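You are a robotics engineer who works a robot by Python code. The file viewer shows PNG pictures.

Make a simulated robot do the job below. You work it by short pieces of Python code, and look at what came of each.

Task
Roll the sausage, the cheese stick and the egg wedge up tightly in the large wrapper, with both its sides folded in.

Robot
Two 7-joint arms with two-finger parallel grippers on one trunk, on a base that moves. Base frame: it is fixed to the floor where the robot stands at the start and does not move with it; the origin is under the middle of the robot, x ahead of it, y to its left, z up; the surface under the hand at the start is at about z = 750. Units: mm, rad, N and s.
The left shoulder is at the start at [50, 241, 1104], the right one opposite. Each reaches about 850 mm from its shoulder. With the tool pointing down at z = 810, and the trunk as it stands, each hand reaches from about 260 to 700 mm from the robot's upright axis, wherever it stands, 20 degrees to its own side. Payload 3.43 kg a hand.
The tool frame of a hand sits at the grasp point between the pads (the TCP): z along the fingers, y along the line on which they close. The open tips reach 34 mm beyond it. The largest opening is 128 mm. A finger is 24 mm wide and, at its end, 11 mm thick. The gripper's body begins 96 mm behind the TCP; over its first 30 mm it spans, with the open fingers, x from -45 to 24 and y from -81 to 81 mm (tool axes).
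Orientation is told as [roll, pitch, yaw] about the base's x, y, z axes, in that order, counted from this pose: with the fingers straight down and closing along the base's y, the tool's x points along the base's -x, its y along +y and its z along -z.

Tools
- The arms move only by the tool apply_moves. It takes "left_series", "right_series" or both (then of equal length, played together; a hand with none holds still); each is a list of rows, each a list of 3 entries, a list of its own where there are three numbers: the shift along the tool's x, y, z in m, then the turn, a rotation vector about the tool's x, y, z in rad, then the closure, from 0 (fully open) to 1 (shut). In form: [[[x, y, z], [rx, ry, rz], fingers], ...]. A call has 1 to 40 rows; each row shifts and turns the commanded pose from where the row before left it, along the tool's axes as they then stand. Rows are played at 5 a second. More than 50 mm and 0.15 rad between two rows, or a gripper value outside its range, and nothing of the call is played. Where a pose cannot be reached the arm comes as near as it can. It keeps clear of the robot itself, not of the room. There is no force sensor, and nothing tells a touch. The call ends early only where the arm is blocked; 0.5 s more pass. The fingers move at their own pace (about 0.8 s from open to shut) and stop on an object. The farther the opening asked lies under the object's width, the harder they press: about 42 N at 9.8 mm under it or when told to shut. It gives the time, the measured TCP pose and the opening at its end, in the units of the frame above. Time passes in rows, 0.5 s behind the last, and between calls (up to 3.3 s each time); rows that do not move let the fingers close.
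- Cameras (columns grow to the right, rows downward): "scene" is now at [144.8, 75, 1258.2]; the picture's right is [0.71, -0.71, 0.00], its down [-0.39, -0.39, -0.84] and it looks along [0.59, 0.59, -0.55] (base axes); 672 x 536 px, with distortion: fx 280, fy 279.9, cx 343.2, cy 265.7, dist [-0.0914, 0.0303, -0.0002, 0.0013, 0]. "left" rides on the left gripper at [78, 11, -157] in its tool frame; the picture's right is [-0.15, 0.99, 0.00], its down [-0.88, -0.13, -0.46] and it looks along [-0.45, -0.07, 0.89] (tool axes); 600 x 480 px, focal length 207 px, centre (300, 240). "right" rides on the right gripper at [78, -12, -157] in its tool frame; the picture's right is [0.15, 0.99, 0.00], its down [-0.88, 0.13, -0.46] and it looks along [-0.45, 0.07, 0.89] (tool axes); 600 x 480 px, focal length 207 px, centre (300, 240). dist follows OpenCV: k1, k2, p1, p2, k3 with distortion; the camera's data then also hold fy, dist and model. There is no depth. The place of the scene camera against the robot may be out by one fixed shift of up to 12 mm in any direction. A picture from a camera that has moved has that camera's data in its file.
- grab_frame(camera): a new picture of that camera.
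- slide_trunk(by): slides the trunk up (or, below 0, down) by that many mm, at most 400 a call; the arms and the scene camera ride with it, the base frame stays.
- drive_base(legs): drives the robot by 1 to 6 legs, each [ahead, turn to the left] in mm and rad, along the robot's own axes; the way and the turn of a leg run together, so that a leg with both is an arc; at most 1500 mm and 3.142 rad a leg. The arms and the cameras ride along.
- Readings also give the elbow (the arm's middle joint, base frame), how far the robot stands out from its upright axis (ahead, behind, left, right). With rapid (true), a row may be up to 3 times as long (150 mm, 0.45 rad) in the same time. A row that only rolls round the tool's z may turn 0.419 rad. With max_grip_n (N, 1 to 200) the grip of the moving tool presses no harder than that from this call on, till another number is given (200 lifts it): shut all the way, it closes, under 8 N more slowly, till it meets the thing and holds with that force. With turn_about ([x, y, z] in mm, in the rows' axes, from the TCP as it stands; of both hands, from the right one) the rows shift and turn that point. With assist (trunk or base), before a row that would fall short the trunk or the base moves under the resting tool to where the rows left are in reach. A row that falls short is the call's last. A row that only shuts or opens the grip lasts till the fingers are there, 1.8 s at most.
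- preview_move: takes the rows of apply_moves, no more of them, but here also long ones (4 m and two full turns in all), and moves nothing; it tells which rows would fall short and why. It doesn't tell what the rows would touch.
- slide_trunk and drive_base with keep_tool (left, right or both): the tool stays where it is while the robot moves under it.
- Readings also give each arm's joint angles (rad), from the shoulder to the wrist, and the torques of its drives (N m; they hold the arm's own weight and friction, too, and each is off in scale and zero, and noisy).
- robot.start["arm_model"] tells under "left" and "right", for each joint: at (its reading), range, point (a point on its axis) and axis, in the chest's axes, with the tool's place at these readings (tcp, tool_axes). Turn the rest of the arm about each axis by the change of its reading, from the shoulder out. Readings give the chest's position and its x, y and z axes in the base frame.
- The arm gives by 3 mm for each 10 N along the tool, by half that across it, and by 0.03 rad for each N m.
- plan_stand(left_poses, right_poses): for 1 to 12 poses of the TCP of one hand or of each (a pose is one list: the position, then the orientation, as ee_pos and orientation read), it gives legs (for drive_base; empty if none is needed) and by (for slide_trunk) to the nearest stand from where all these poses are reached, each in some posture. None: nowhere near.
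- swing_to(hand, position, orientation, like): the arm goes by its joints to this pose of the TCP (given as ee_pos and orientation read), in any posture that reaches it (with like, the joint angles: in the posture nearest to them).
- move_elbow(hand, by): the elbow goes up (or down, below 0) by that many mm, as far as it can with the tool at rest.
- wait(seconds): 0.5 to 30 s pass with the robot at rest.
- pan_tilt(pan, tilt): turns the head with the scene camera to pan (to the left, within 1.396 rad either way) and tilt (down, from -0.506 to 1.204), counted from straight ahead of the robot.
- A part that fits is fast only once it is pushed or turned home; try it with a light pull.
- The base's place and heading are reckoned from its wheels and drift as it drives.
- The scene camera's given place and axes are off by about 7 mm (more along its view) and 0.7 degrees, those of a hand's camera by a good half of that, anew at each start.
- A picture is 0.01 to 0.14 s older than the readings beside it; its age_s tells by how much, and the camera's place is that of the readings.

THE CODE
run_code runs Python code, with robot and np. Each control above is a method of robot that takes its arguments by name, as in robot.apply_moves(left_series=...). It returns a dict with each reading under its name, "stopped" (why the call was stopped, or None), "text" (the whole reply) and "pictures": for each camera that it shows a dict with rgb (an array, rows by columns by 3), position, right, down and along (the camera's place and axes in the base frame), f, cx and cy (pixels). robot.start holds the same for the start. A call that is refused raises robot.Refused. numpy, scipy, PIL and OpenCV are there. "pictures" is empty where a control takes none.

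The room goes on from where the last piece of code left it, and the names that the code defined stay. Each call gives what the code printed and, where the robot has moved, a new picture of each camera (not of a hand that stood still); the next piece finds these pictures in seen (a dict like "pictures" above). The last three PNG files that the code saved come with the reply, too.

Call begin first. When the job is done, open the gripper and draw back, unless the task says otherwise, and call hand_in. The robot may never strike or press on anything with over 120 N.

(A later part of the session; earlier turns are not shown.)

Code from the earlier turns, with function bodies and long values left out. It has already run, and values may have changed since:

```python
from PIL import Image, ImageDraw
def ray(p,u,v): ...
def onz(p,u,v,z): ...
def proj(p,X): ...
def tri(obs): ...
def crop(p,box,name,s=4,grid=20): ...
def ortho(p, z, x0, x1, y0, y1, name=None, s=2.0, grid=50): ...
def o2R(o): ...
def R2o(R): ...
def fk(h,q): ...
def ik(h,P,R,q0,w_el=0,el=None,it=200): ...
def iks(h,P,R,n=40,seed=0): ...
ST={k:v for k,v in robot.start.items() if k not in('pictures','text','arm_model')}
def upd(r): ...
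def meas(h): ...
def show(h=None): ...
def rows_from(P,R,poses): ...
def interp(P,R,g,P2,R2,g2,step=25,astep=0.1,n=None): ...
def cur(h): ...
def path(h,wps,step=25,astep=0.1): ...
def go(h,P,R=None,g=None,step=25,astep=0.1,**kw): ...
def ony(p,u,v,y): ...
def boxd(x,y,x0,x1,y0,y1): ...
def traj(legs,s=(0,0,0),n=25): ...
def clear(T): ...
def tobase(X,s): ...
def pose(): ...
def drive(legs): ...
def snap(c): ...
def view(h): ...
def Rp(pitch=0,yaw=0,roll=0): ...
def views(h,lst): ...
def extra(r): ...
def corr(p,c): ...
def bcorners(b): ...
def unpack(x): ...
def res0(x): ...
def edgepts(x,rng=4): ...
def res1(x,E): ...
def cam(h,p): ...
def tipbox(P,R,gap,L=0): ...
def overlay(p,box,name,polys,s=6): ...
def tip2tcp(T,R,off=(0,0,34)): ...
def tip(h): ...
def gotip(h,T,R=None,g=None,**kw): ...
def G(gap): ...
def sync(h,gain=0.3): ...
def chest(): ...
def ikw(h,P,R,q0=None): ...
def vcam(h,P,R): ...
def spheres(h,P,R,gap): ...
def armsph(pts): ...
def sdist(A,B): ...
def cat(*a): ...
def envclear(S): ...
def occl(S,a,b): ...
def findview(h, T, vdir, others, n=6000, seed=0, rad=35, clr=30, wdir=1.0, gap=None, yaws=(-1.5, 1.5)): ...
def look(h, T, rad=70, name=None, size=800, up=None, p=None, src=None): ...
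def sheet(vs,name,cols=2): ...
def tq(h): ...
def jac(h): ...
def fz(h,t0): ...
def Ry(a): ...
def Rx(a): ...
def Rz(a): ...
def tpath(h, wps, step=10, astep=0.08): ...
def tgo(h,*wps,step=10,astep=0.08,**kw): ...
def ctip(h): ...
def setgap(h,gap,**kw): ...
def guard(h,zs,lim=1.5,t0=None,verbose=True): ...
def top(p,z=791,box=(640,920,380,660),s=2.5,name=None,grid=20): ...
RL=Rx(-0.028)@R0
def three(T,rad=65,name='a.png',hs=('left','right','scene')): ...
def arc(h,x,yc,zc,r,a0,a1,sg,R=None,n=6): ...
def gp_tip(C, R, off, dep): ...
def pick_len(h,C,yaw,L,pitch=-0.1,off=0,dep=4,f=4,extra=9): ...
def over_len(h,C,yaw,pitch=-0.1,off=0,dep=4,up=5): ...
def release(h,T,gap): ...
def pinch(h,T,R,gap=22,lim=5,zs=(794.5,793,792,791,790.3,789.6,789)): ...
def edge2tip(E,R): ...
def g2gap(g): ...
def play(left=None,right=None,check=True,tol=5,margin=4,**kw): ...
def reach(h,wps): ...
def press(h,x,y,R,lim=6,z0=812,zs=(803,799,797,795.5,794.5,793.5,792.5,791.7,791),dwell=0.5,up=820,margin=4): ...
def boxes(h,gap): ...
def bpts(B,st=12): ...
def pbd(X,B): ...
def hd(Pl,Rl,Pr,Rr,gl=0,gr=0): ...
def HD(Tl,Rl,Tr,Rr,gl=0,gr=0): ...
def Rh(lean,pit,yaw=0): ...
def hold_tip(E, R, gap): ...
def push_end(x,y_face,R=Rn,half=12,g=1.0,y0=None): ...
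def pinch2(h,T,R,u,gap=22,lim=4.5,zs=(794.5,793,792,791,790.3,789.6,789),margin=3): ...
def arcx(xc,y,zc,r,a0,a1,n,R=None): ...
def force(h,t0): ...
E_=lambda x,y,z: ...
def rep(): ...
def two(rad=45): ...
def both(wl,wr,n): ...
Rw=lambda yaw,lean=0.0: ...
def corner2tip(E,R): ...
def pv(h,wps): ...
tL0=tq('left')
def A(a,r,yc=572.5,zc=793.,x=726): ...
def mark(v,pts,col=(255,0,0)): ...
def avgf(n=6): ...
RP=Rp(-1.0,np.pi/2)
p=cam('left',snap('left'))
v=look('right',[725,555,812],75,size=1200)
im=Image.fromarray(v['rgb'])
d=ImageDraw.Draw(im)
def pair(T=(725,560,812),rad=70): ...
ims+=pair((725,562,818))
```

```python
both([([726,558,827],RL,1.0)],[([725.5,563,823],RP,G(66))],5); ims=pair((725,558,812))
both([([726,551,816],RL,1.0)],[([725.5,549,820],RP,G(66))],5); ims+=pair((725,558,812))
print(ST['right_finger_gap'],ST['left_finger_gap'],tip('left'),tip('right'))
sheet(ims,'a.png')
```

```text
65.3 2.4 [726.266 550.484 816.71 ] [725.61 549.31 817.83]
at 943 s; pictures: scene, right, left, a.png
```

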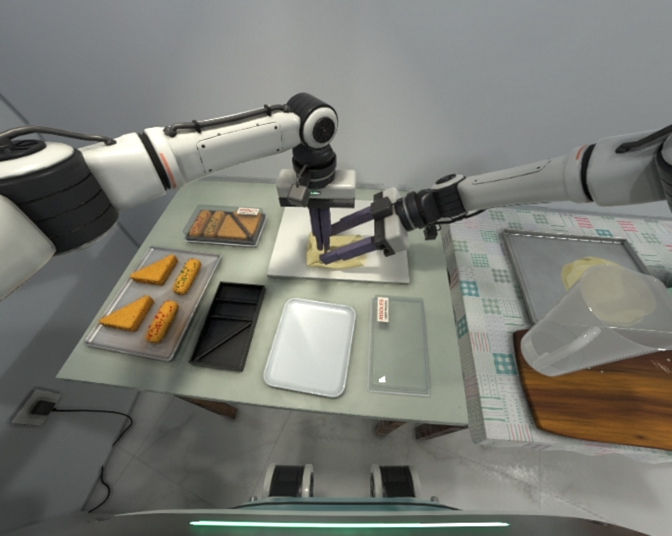

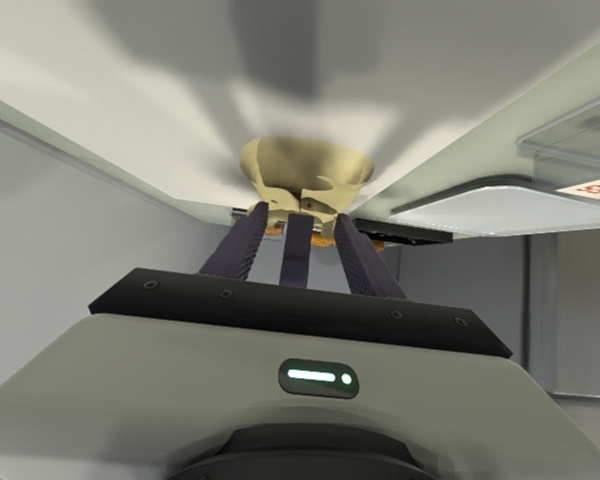

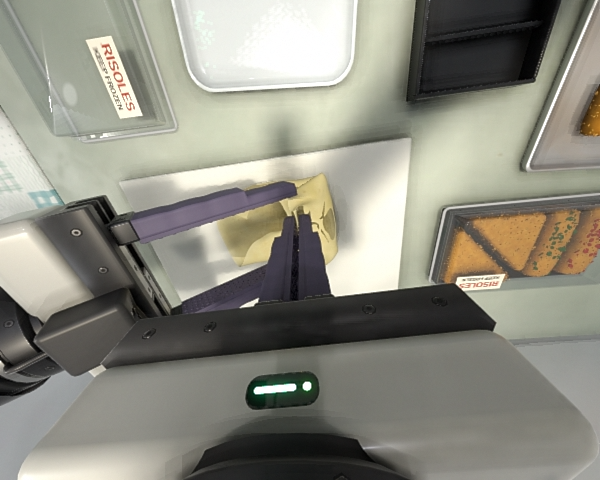

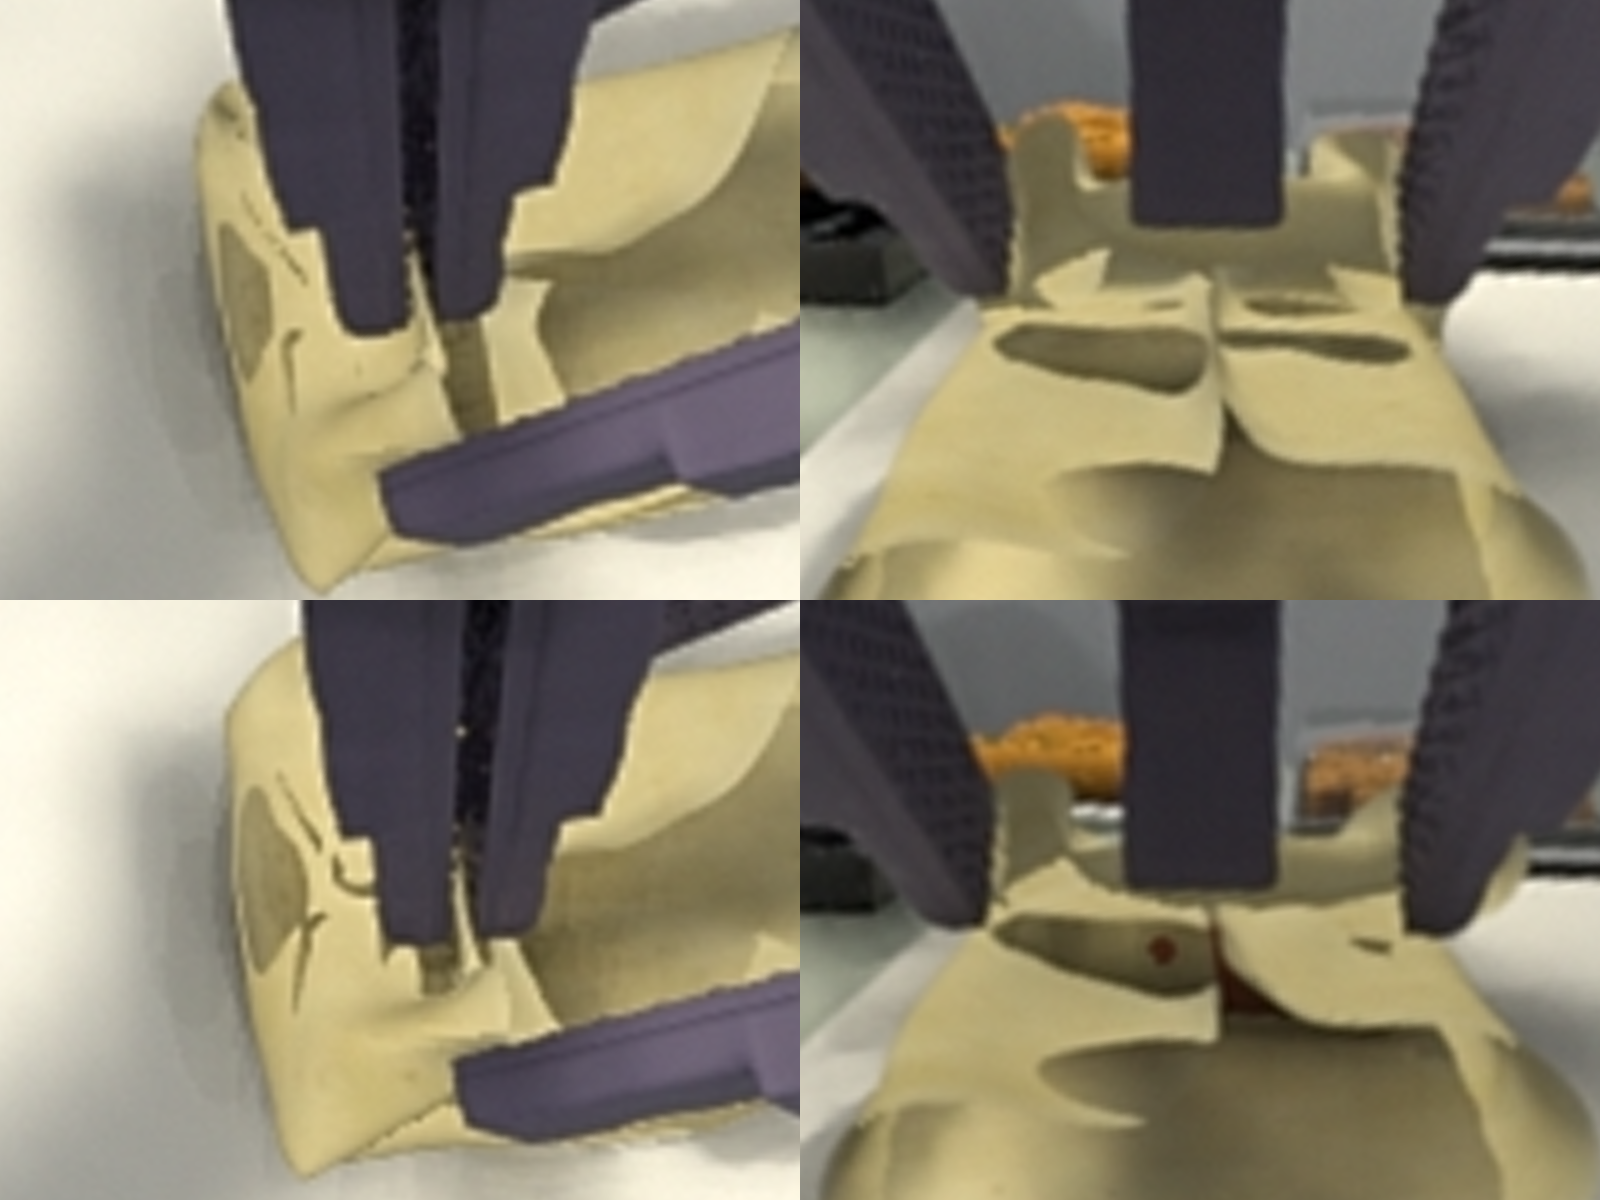

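```python
tgo('right',([725.5,545,826],RP,G(100)),([725.5,520,835],RP,G(110)),step=8,max_grip_n=200,margin=3)
sync('left'); t0=tq('left')
print(force('left',tL0))
guard('left',(815,813.5,812,810.5,809.3,808),lim=2.2,t0=t0)
ims=pair((725,558,810)); sheet(ims,'a.png')
p=ims[0]['src']; top(p,812,(650,800,480,620),6,'b.png',10)
print(tip('left'),ctip('left'))
```

```text
[ 0.2 -0.3 -0. ]
guard [(815.0, 814.2, 0.9), (813.5, 813.7, 1.0), (812.0, 811.5, 1.2), (810.5, 811.1, 2.2)]
[726.066 551.284 811.11 ] [726.07  550.815 810.5  ]
at 947 s; pictures: scene, right, left, a.png, b.png
```

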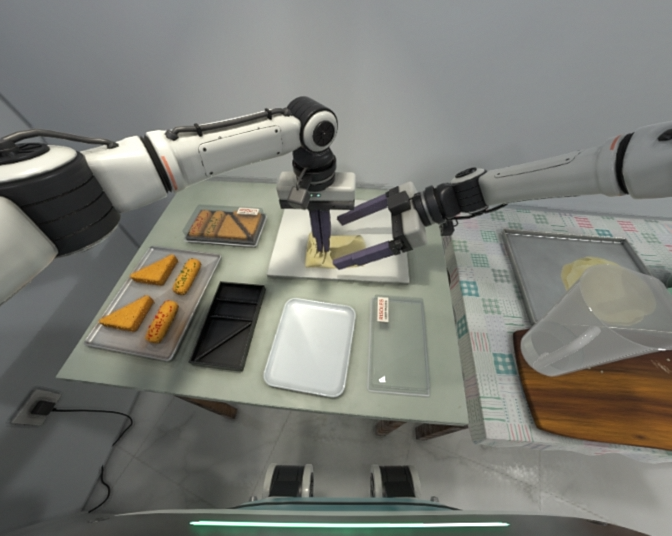

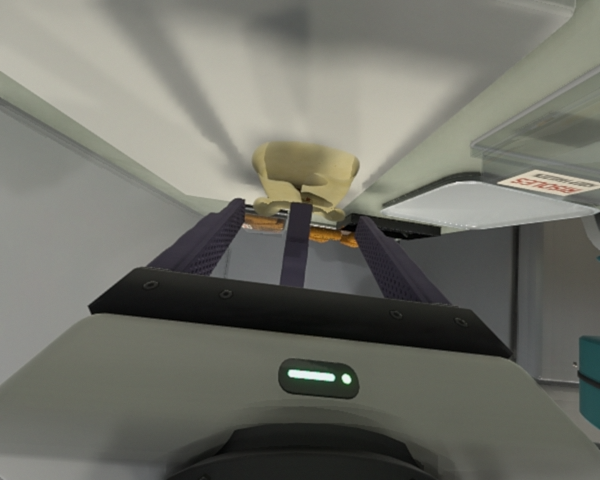

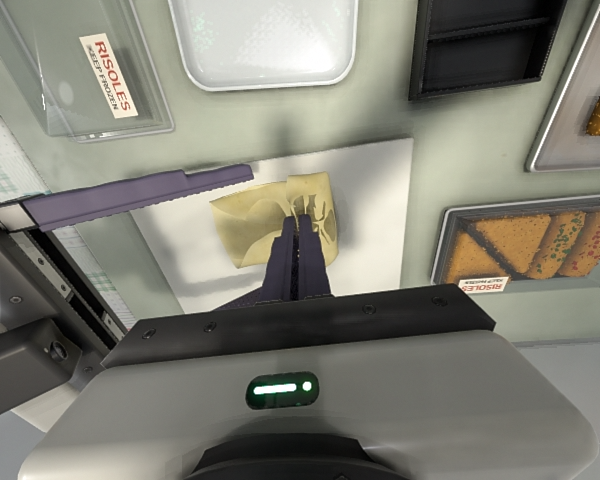

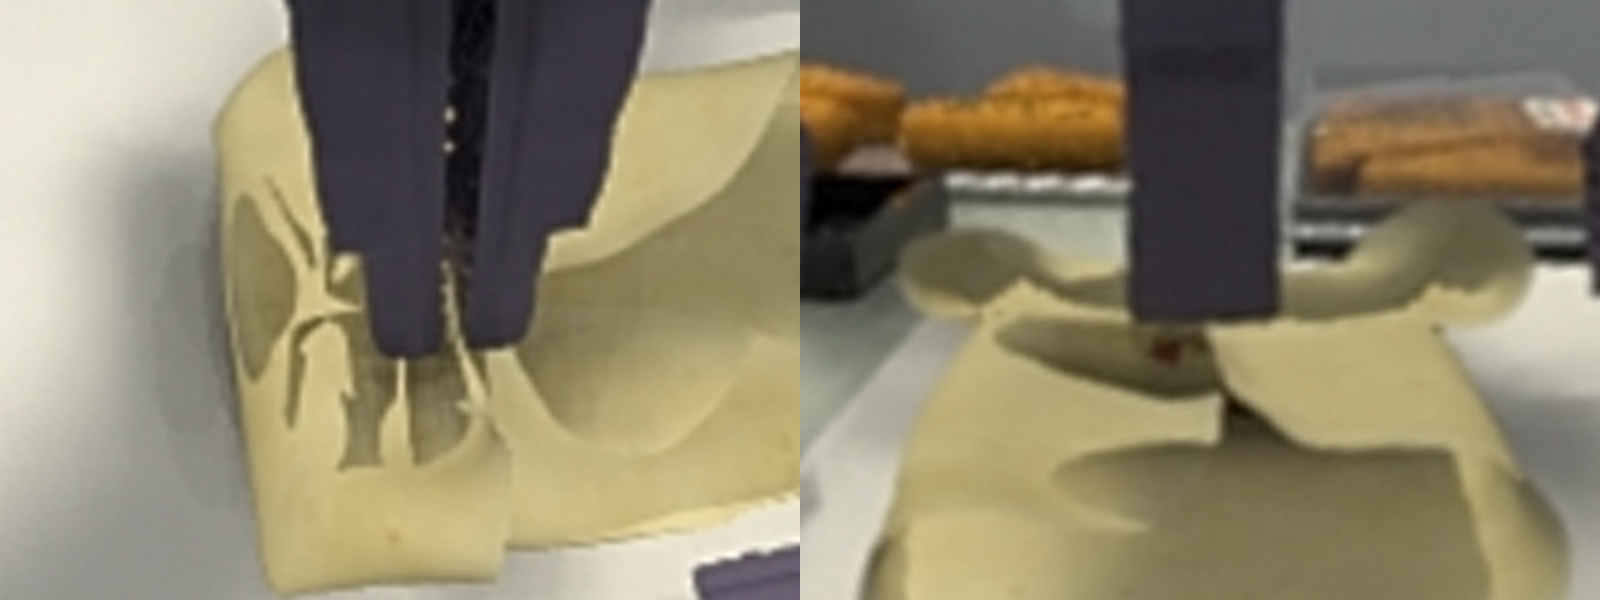

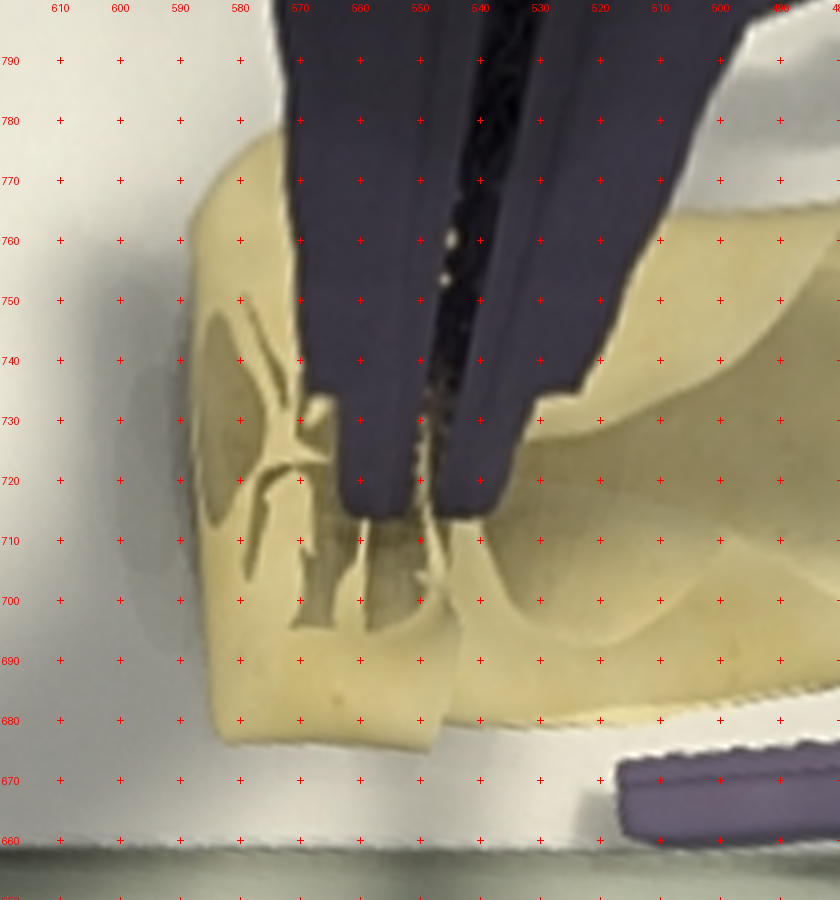

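```python
T0=ctip('left'); ims=[]
for g in (7,12,18,26):
    tgo('left',(T0+[0,-(g-2.4)/2,0],None,G(g)),step=1.5,check=False,tol=8,max_grip_n=200,margin=3)
    if g in (12,26): ims+=pair((725,555,810))
print(ST['left_finger_gap'],tip('left'),force('left',t0))
sheet(ims,'a.png')
top(ims[2]['src'],812,(650,800,480,620),6,'b.png',10)
```

```text
26.3 [725.461 539.048 811.314] [ 0.4 -0.6 -2.8]
at 950 s; pictures: scene, left, a.png, b.png
```

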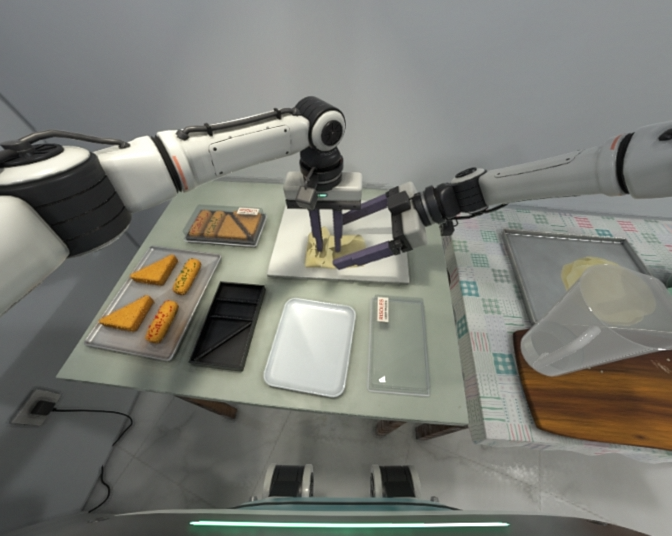

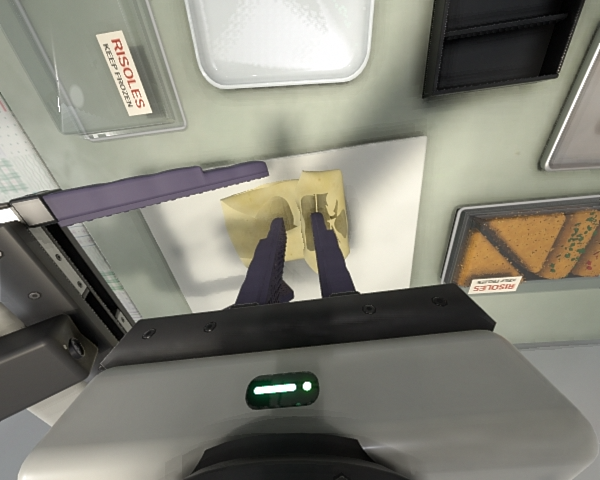

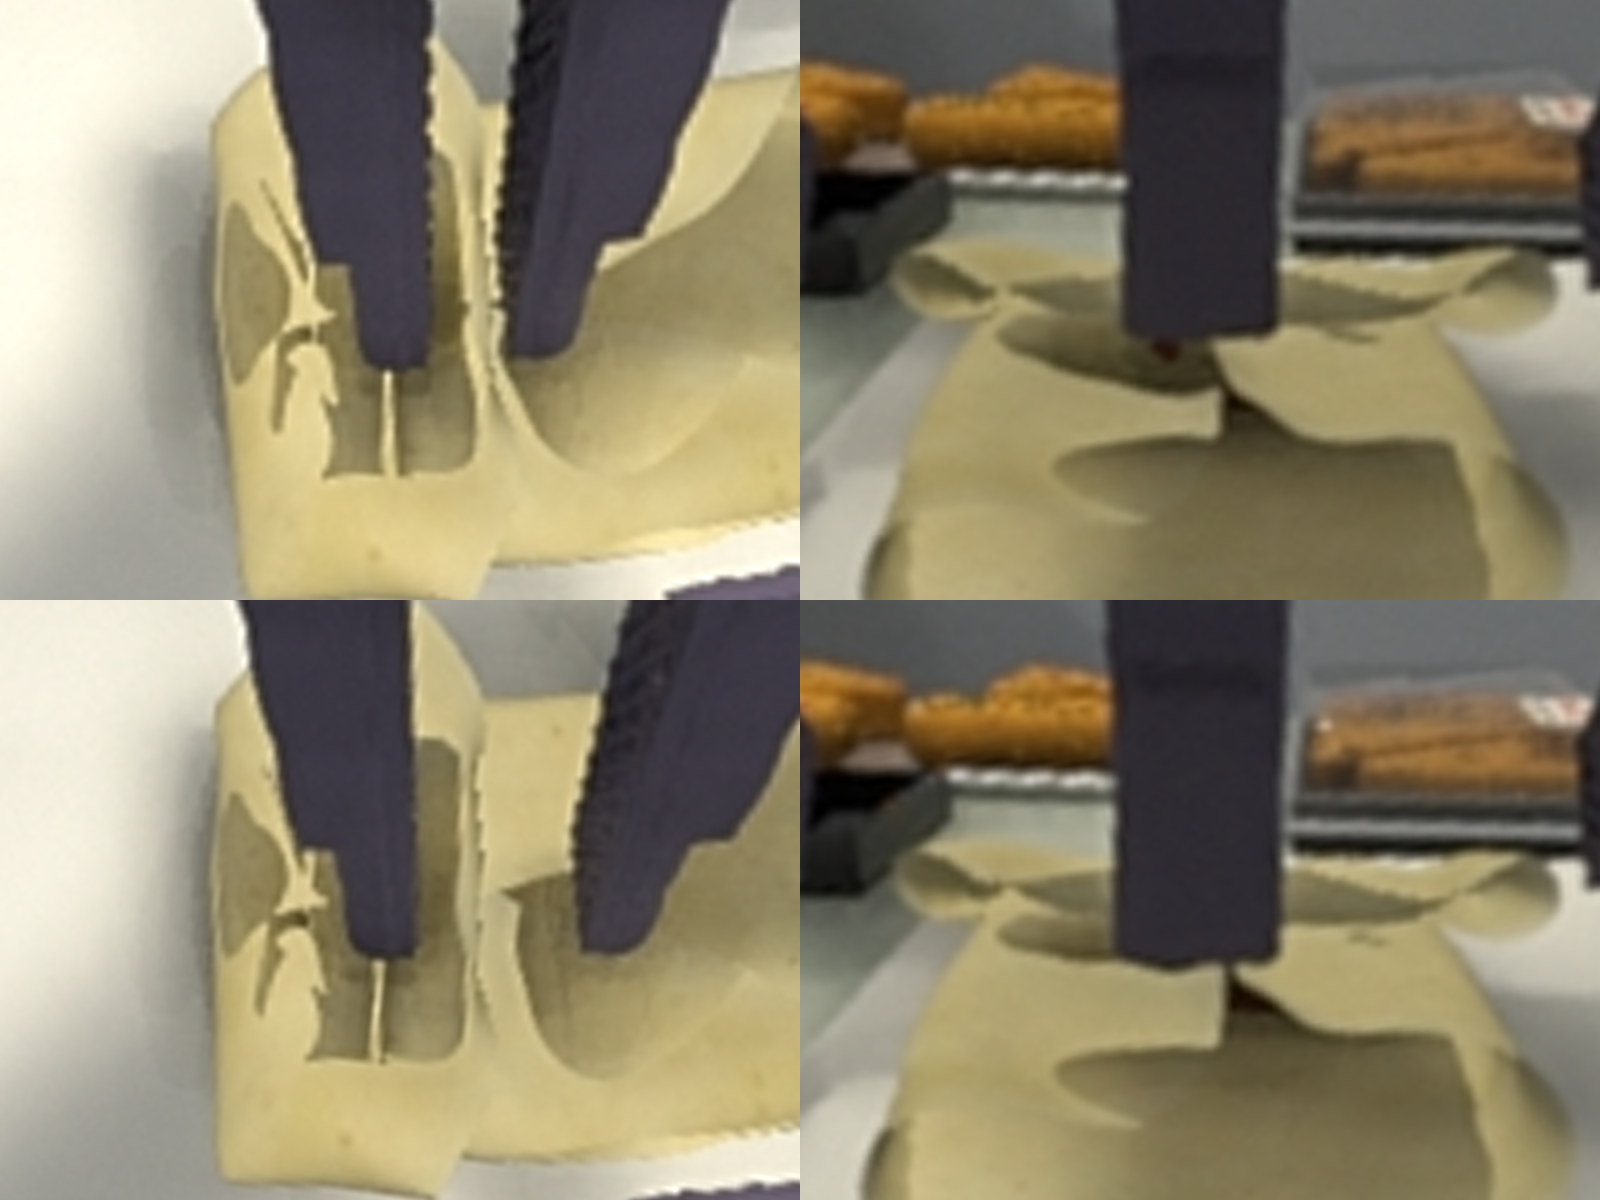

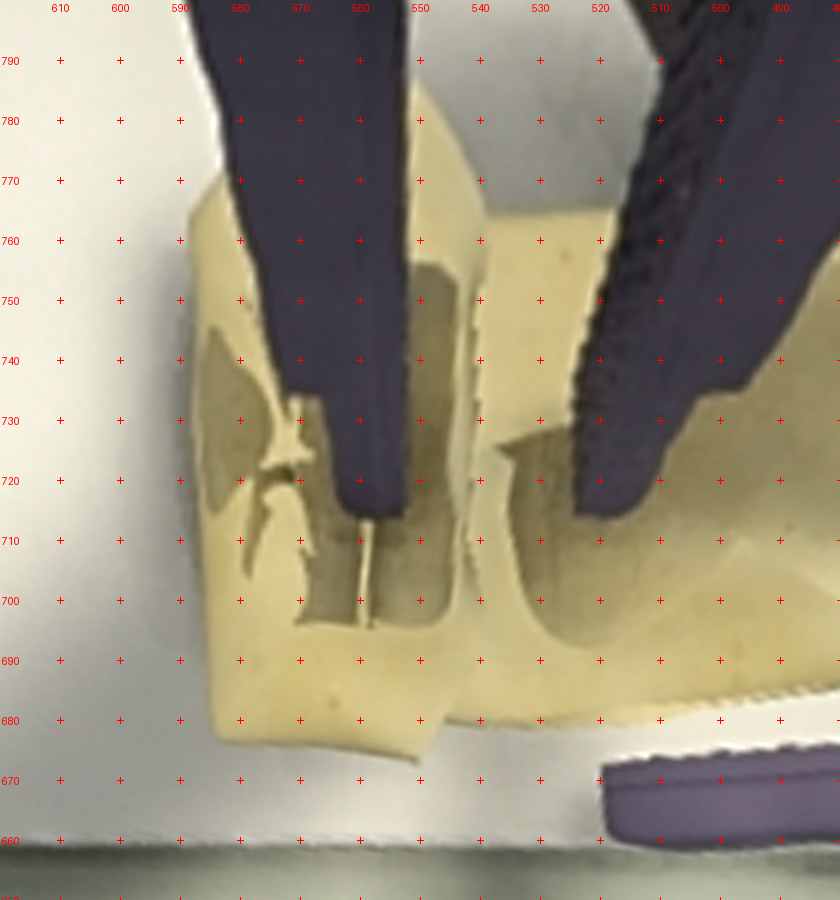

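```python
TL=ctip('left'); print(TL)
for l in (0.95,1.0,1.05,1.1):
    R=Rp(-l,np.pi/2)
    print(l,[float(HD(TL,RL,corner2tip([725.5,553,z],R),R,26,g)) for g in (40,70) for z in (810,822,828)], reach('right',[(corner2tip([725.5,553,822],R),R),(corner2tip([725.5,552,809],R),R)]))
# left end-grip poses
for l in (0.8,0.9,1.0,1.05):
    R=Rp(-l,-np.pi/2); T=corner2tip([724,560,794.7],R); P=tip2tcp(T,R)
    X=bpts(boxes('left',74),10)@R.T+P
    k=np.argsort(X[:,2]); 
    cam_=X[(X[:,1]>680)]; j=np.argmin(cam_[:,2])
    print('left',l,T,'lowest far point',cam_[j], HD(T,R,corner2tip([725.5,552,810],RP),RP,74,40))
```

```text
[726.07  539.015 810.5  ]
0.95 [-2.2, -11.9, -12.7, -2.2, -11.9, -12.7] True
1.0 [4.9, -4.8, -8.8, 5.3, -4.8, -8.8] True
1.05 [4.9, 2.3, -2.9, 12.7, 2.3, -2.9] True
1.1 [4.9, 4.9, 3.8, 19.9, 9.2, 3.8] True
left 0.8 [724.    551.64  803.308] lowest far point [708.    760.229 849.765] 4.0
left 0.9 [724.    552.541 804.1  ] lowest far point [708.    764.726 829.5  ] 4.0
left 1.0 [724.    553.516 804.798] lowest far point [708.    767.178 808.888] 4.0
left 1.05 [724.    554.029 805.109] lowest far point [708.    767.628 798.516] 4.0
at 950 s; pictures: scene
```

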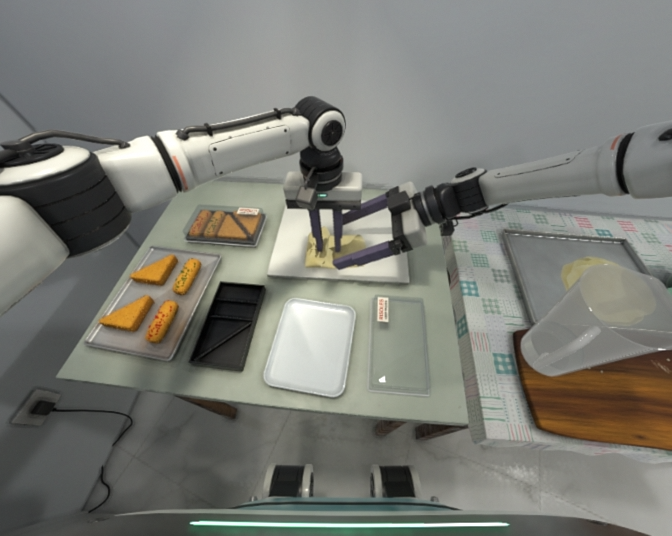

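```python
piv=np.array([TL[0],561,810.5]); Q=Rx(-0.2)
TL2=piv+Q@(TL-piv); RL2=Q@RL
tgo('left',(TL2,RL2),step=2,astep=0.04,check=False,tol=8)
print(tip('left'),[float(HD(TL2,RL2,corner2tip([725.5,553,z],RP),RP,26,42)) for z in (810,822,828)])
tgo('right',(corner2tip([725.5,512,826],RP),RP,G(42)),step=10,max_grip_n=200); upd(robot.wait(seconds=0.5))
tgo('right',(corner2tip([725.5,540,825],RP),RP),step=6,margin=3)
ims=pair((725,555,812))
tgo('right',(corner2tip([725.5,555,823],RP),RP),step=5,margin=3)
ims+=pair((725,555,812)); sheet(ims,'a.png'); print(tip('right'),ST['right_finger_gap'])
```

```text
[726.128 539.315 815.08 ] [6.4, 5.9, 5.9]
[725.173 562.792 832.701] 41.9
at 956 s; pictures: scene, right, left, a.png
```

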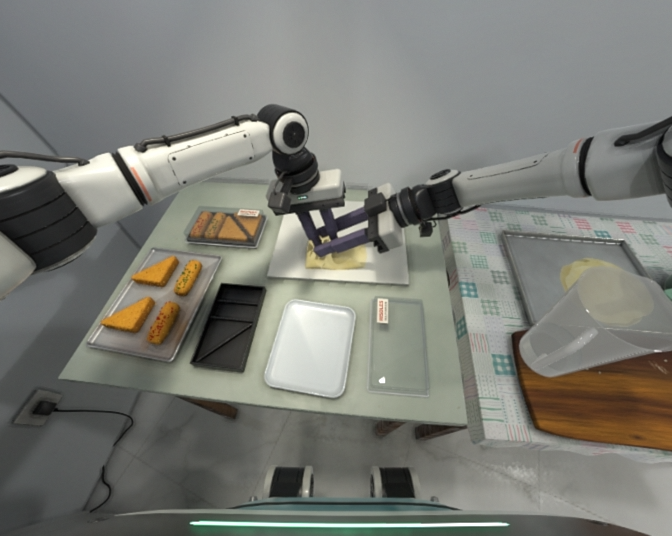

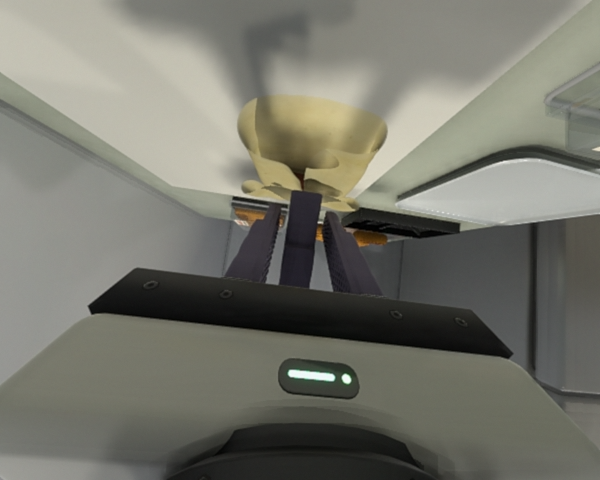

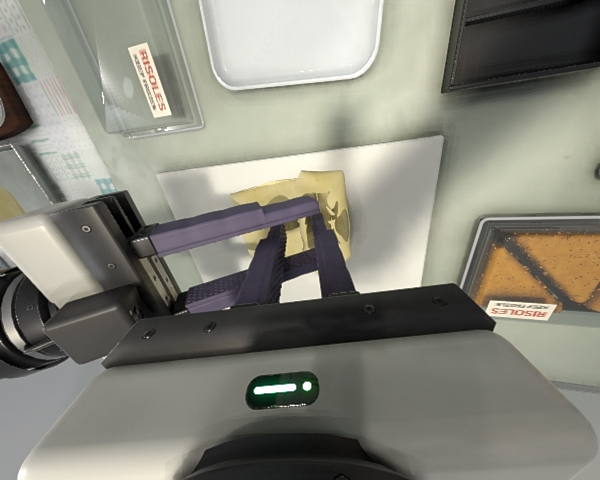

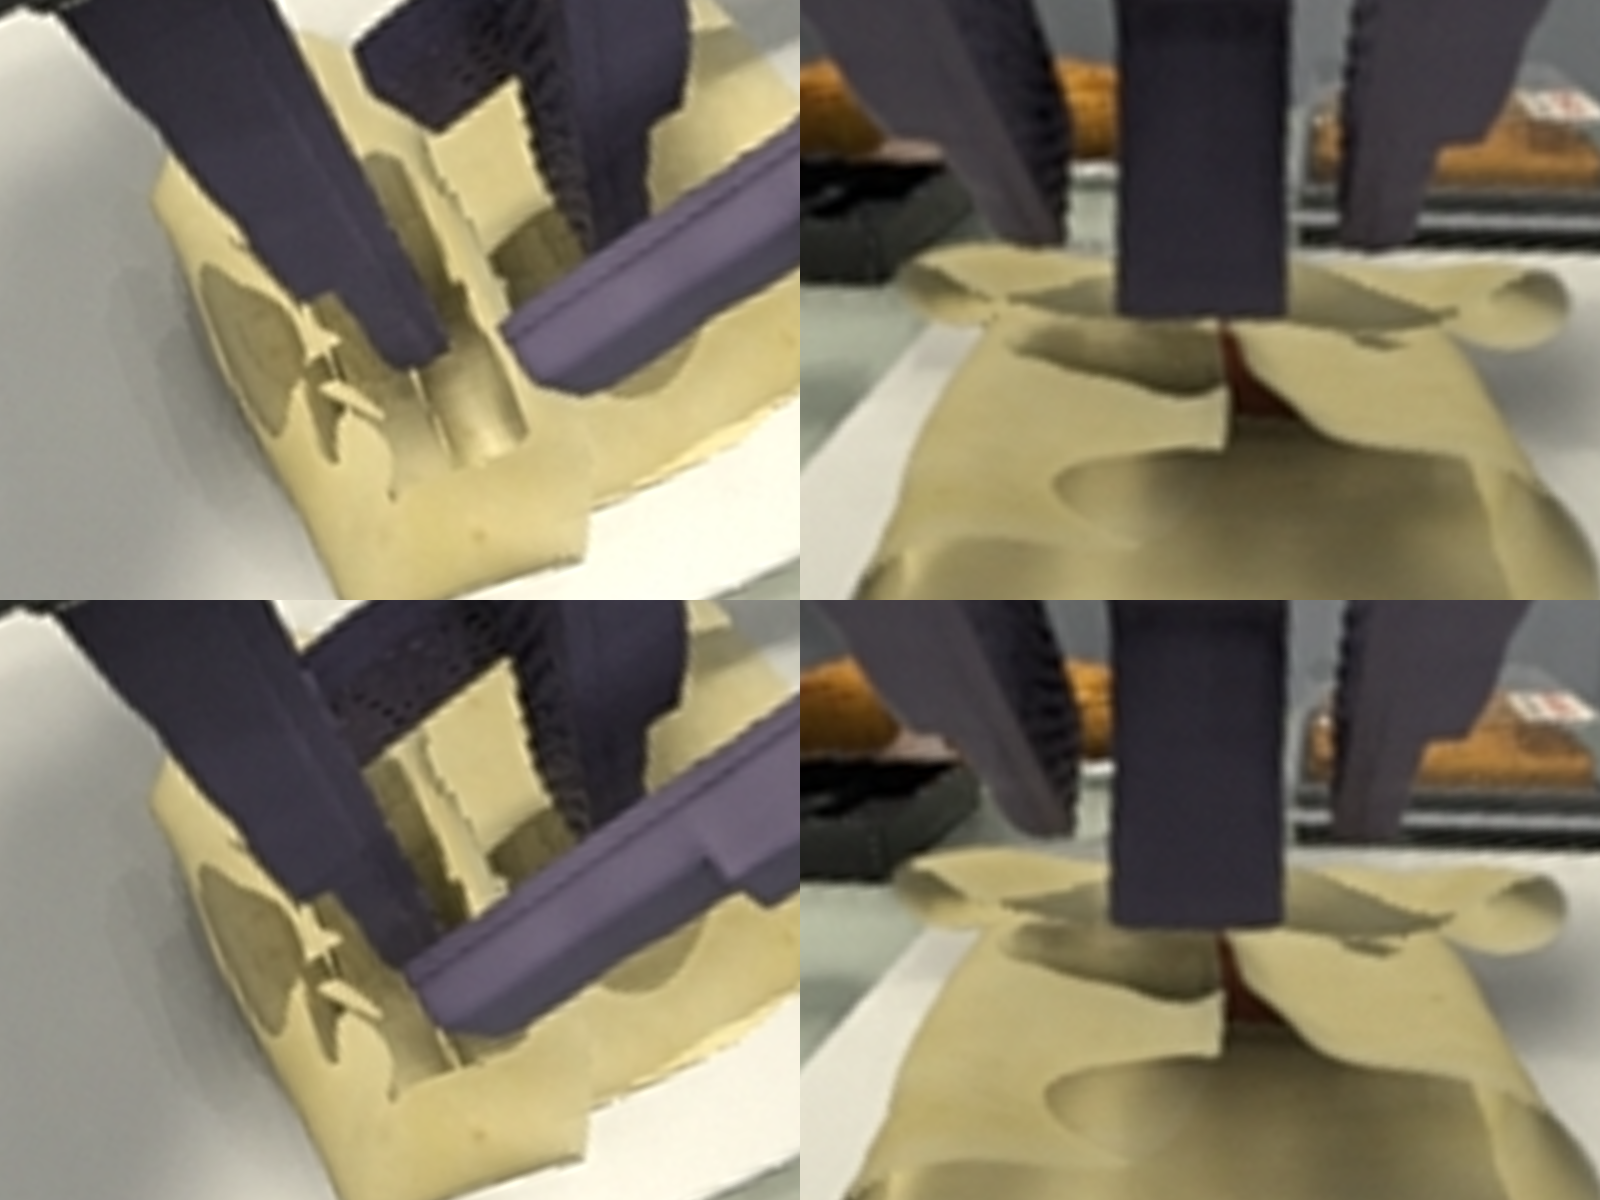

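```python
tgo('right',(corner2tip([725.5,565,821],RP),RP),step=5,margin=3); sync('right'); tr=tq('right')
oz=corner2tip([0,0,0],RP)[2]
def cz(h): P,R=meas(h); return tip(h)+12*R[:,0]
for z in (816,813,811,809.5,808.3):
    tgo('right',(corner2tip([725.5,565,z],RP),RP),step=3,margin=3,check=False,tol=8); f=fz('right',tr); print(z,cz('right'),round(f,1))
    if f>1.8 and z<812: break
ims=pair((725,555,812)); zz=z
tgo('right',(corner2tip([725.5,554,zz+0.5],RP),RP),step=2,margin=3,check=False,tol=8); print(cz('right'),force('right',tr))
ims+=pair((725,555,812)); sheet(ims,'a.png')
```

```text
816 [725.248 565.483 816.377] -0.4
813 [726.572 564.226 812.532] 0.1
811 [725.672 565.826 811.132] 0.2
809.5 [725.094 565.555 809.054] 0.7
808.3 [725.928 565.183 808.876] 1.8
[725.628 554.883 808.476] [-0.6 -0.6  0.4]
at 962 s; pictures: scene, right, a.png
```

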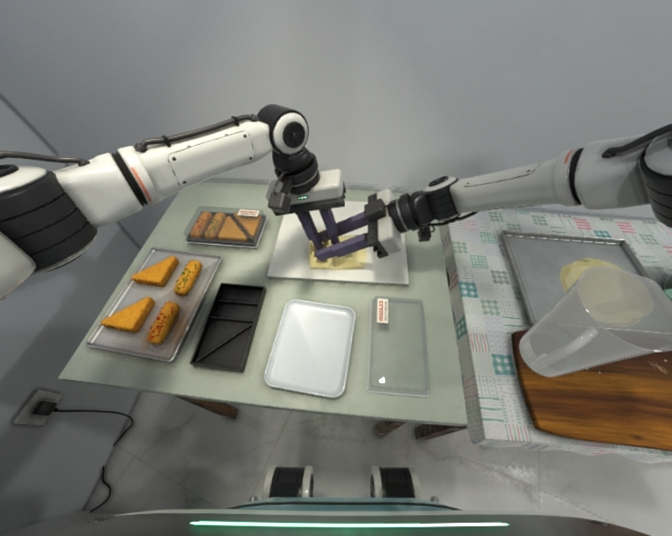

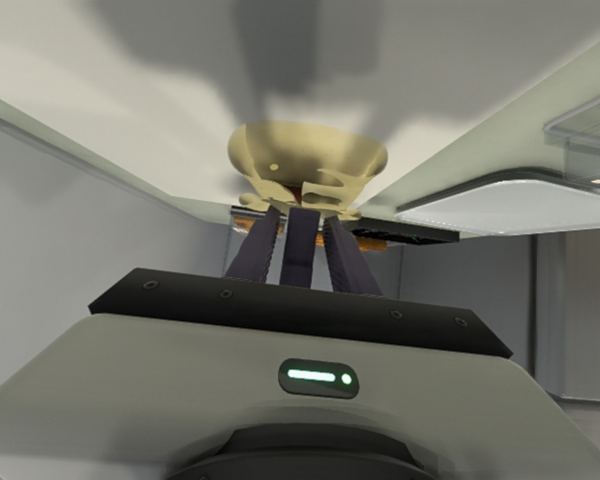

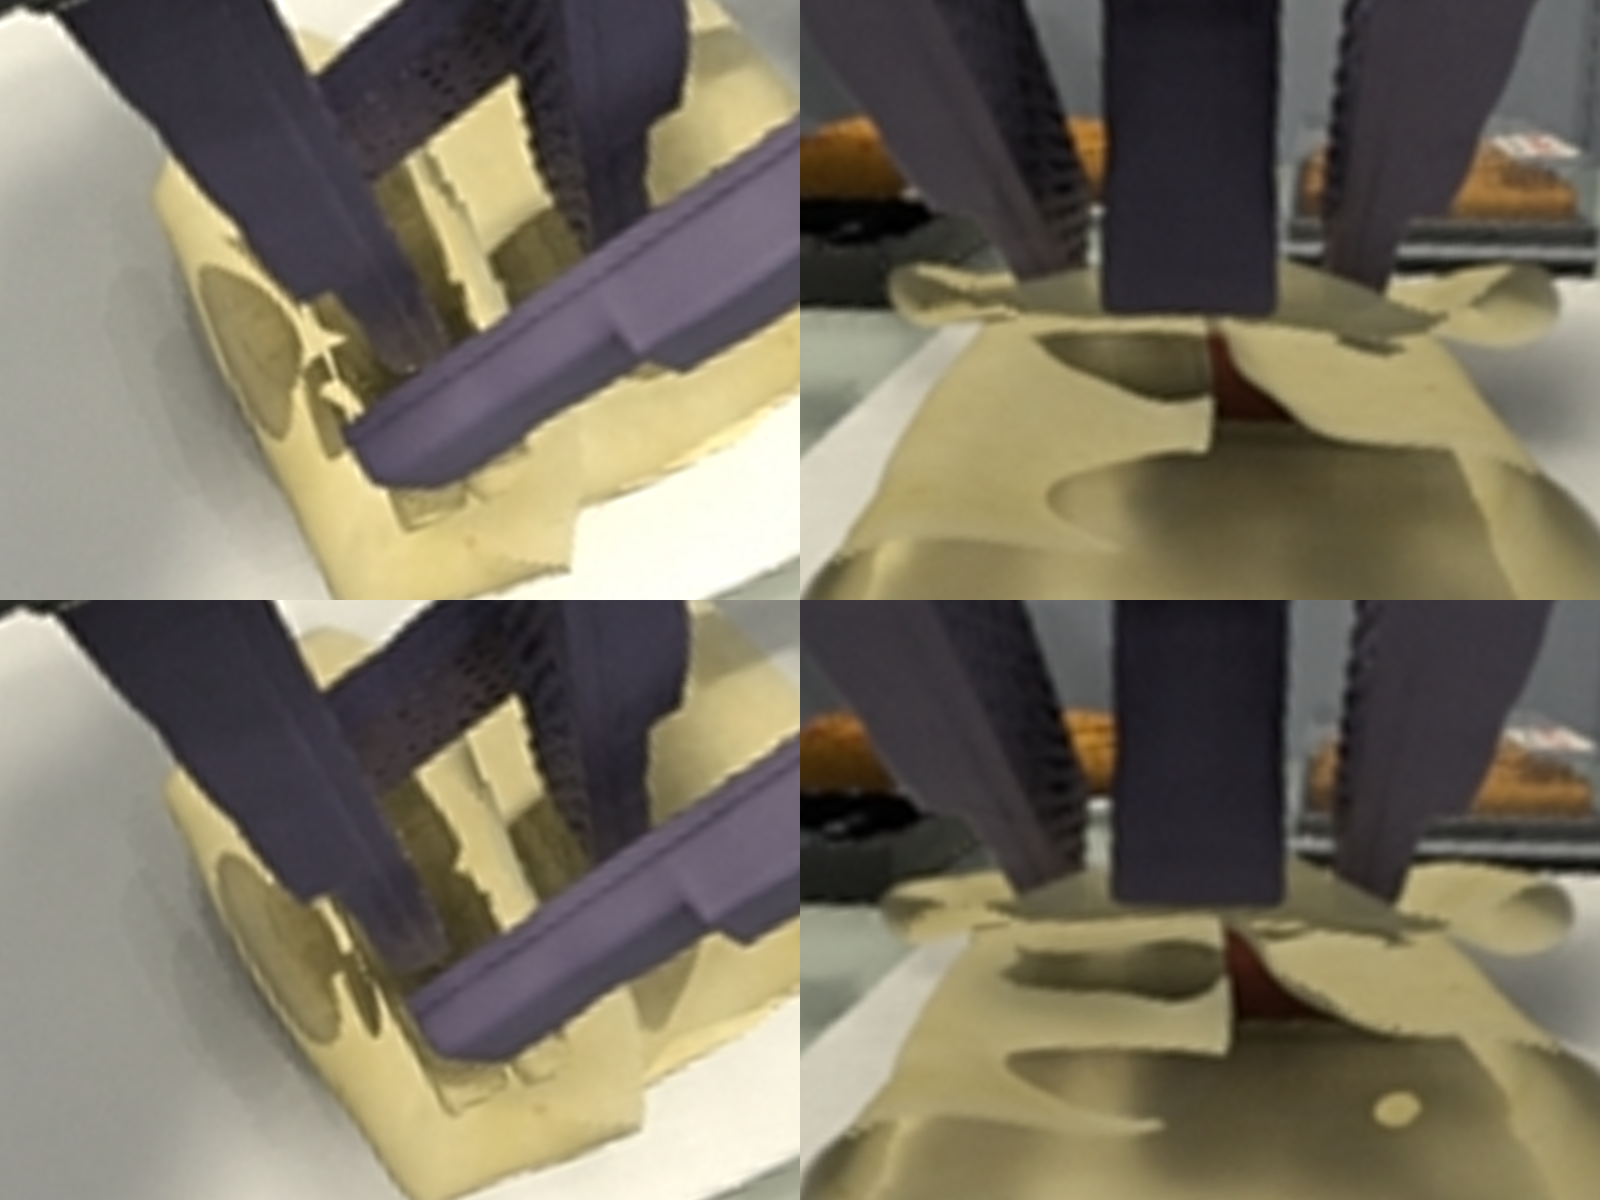

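```python
tgo('right',(corner2tip([725.5,554,807.8],RP),RP),step=2,margin=3,check=False,tol=8); print(cz('right'),fz('right',tr))
tgo('left',(TL2+[0,2,14],RL2),(TL2+[0,20,45],RL2),([726,610,885],RL2),step=8,margin=3)
print(cz('right'),fz('right',tr))
ims=pair((725,548,808)); sheet(ims,'a.png')
top(ims[0]['src'],808,(650,800,430,620),5,'b.png',10)
top(snap('scene'),790,(560,900,600,940),2.5,'c.png',20)
```

```text
[725.828 554.783 807.976] 2.2524532669830326
[724.782 554.24  808.321] 2.9510906070795317
at 966 s; pictures: scene, left, a.png, b.png, c.png
```

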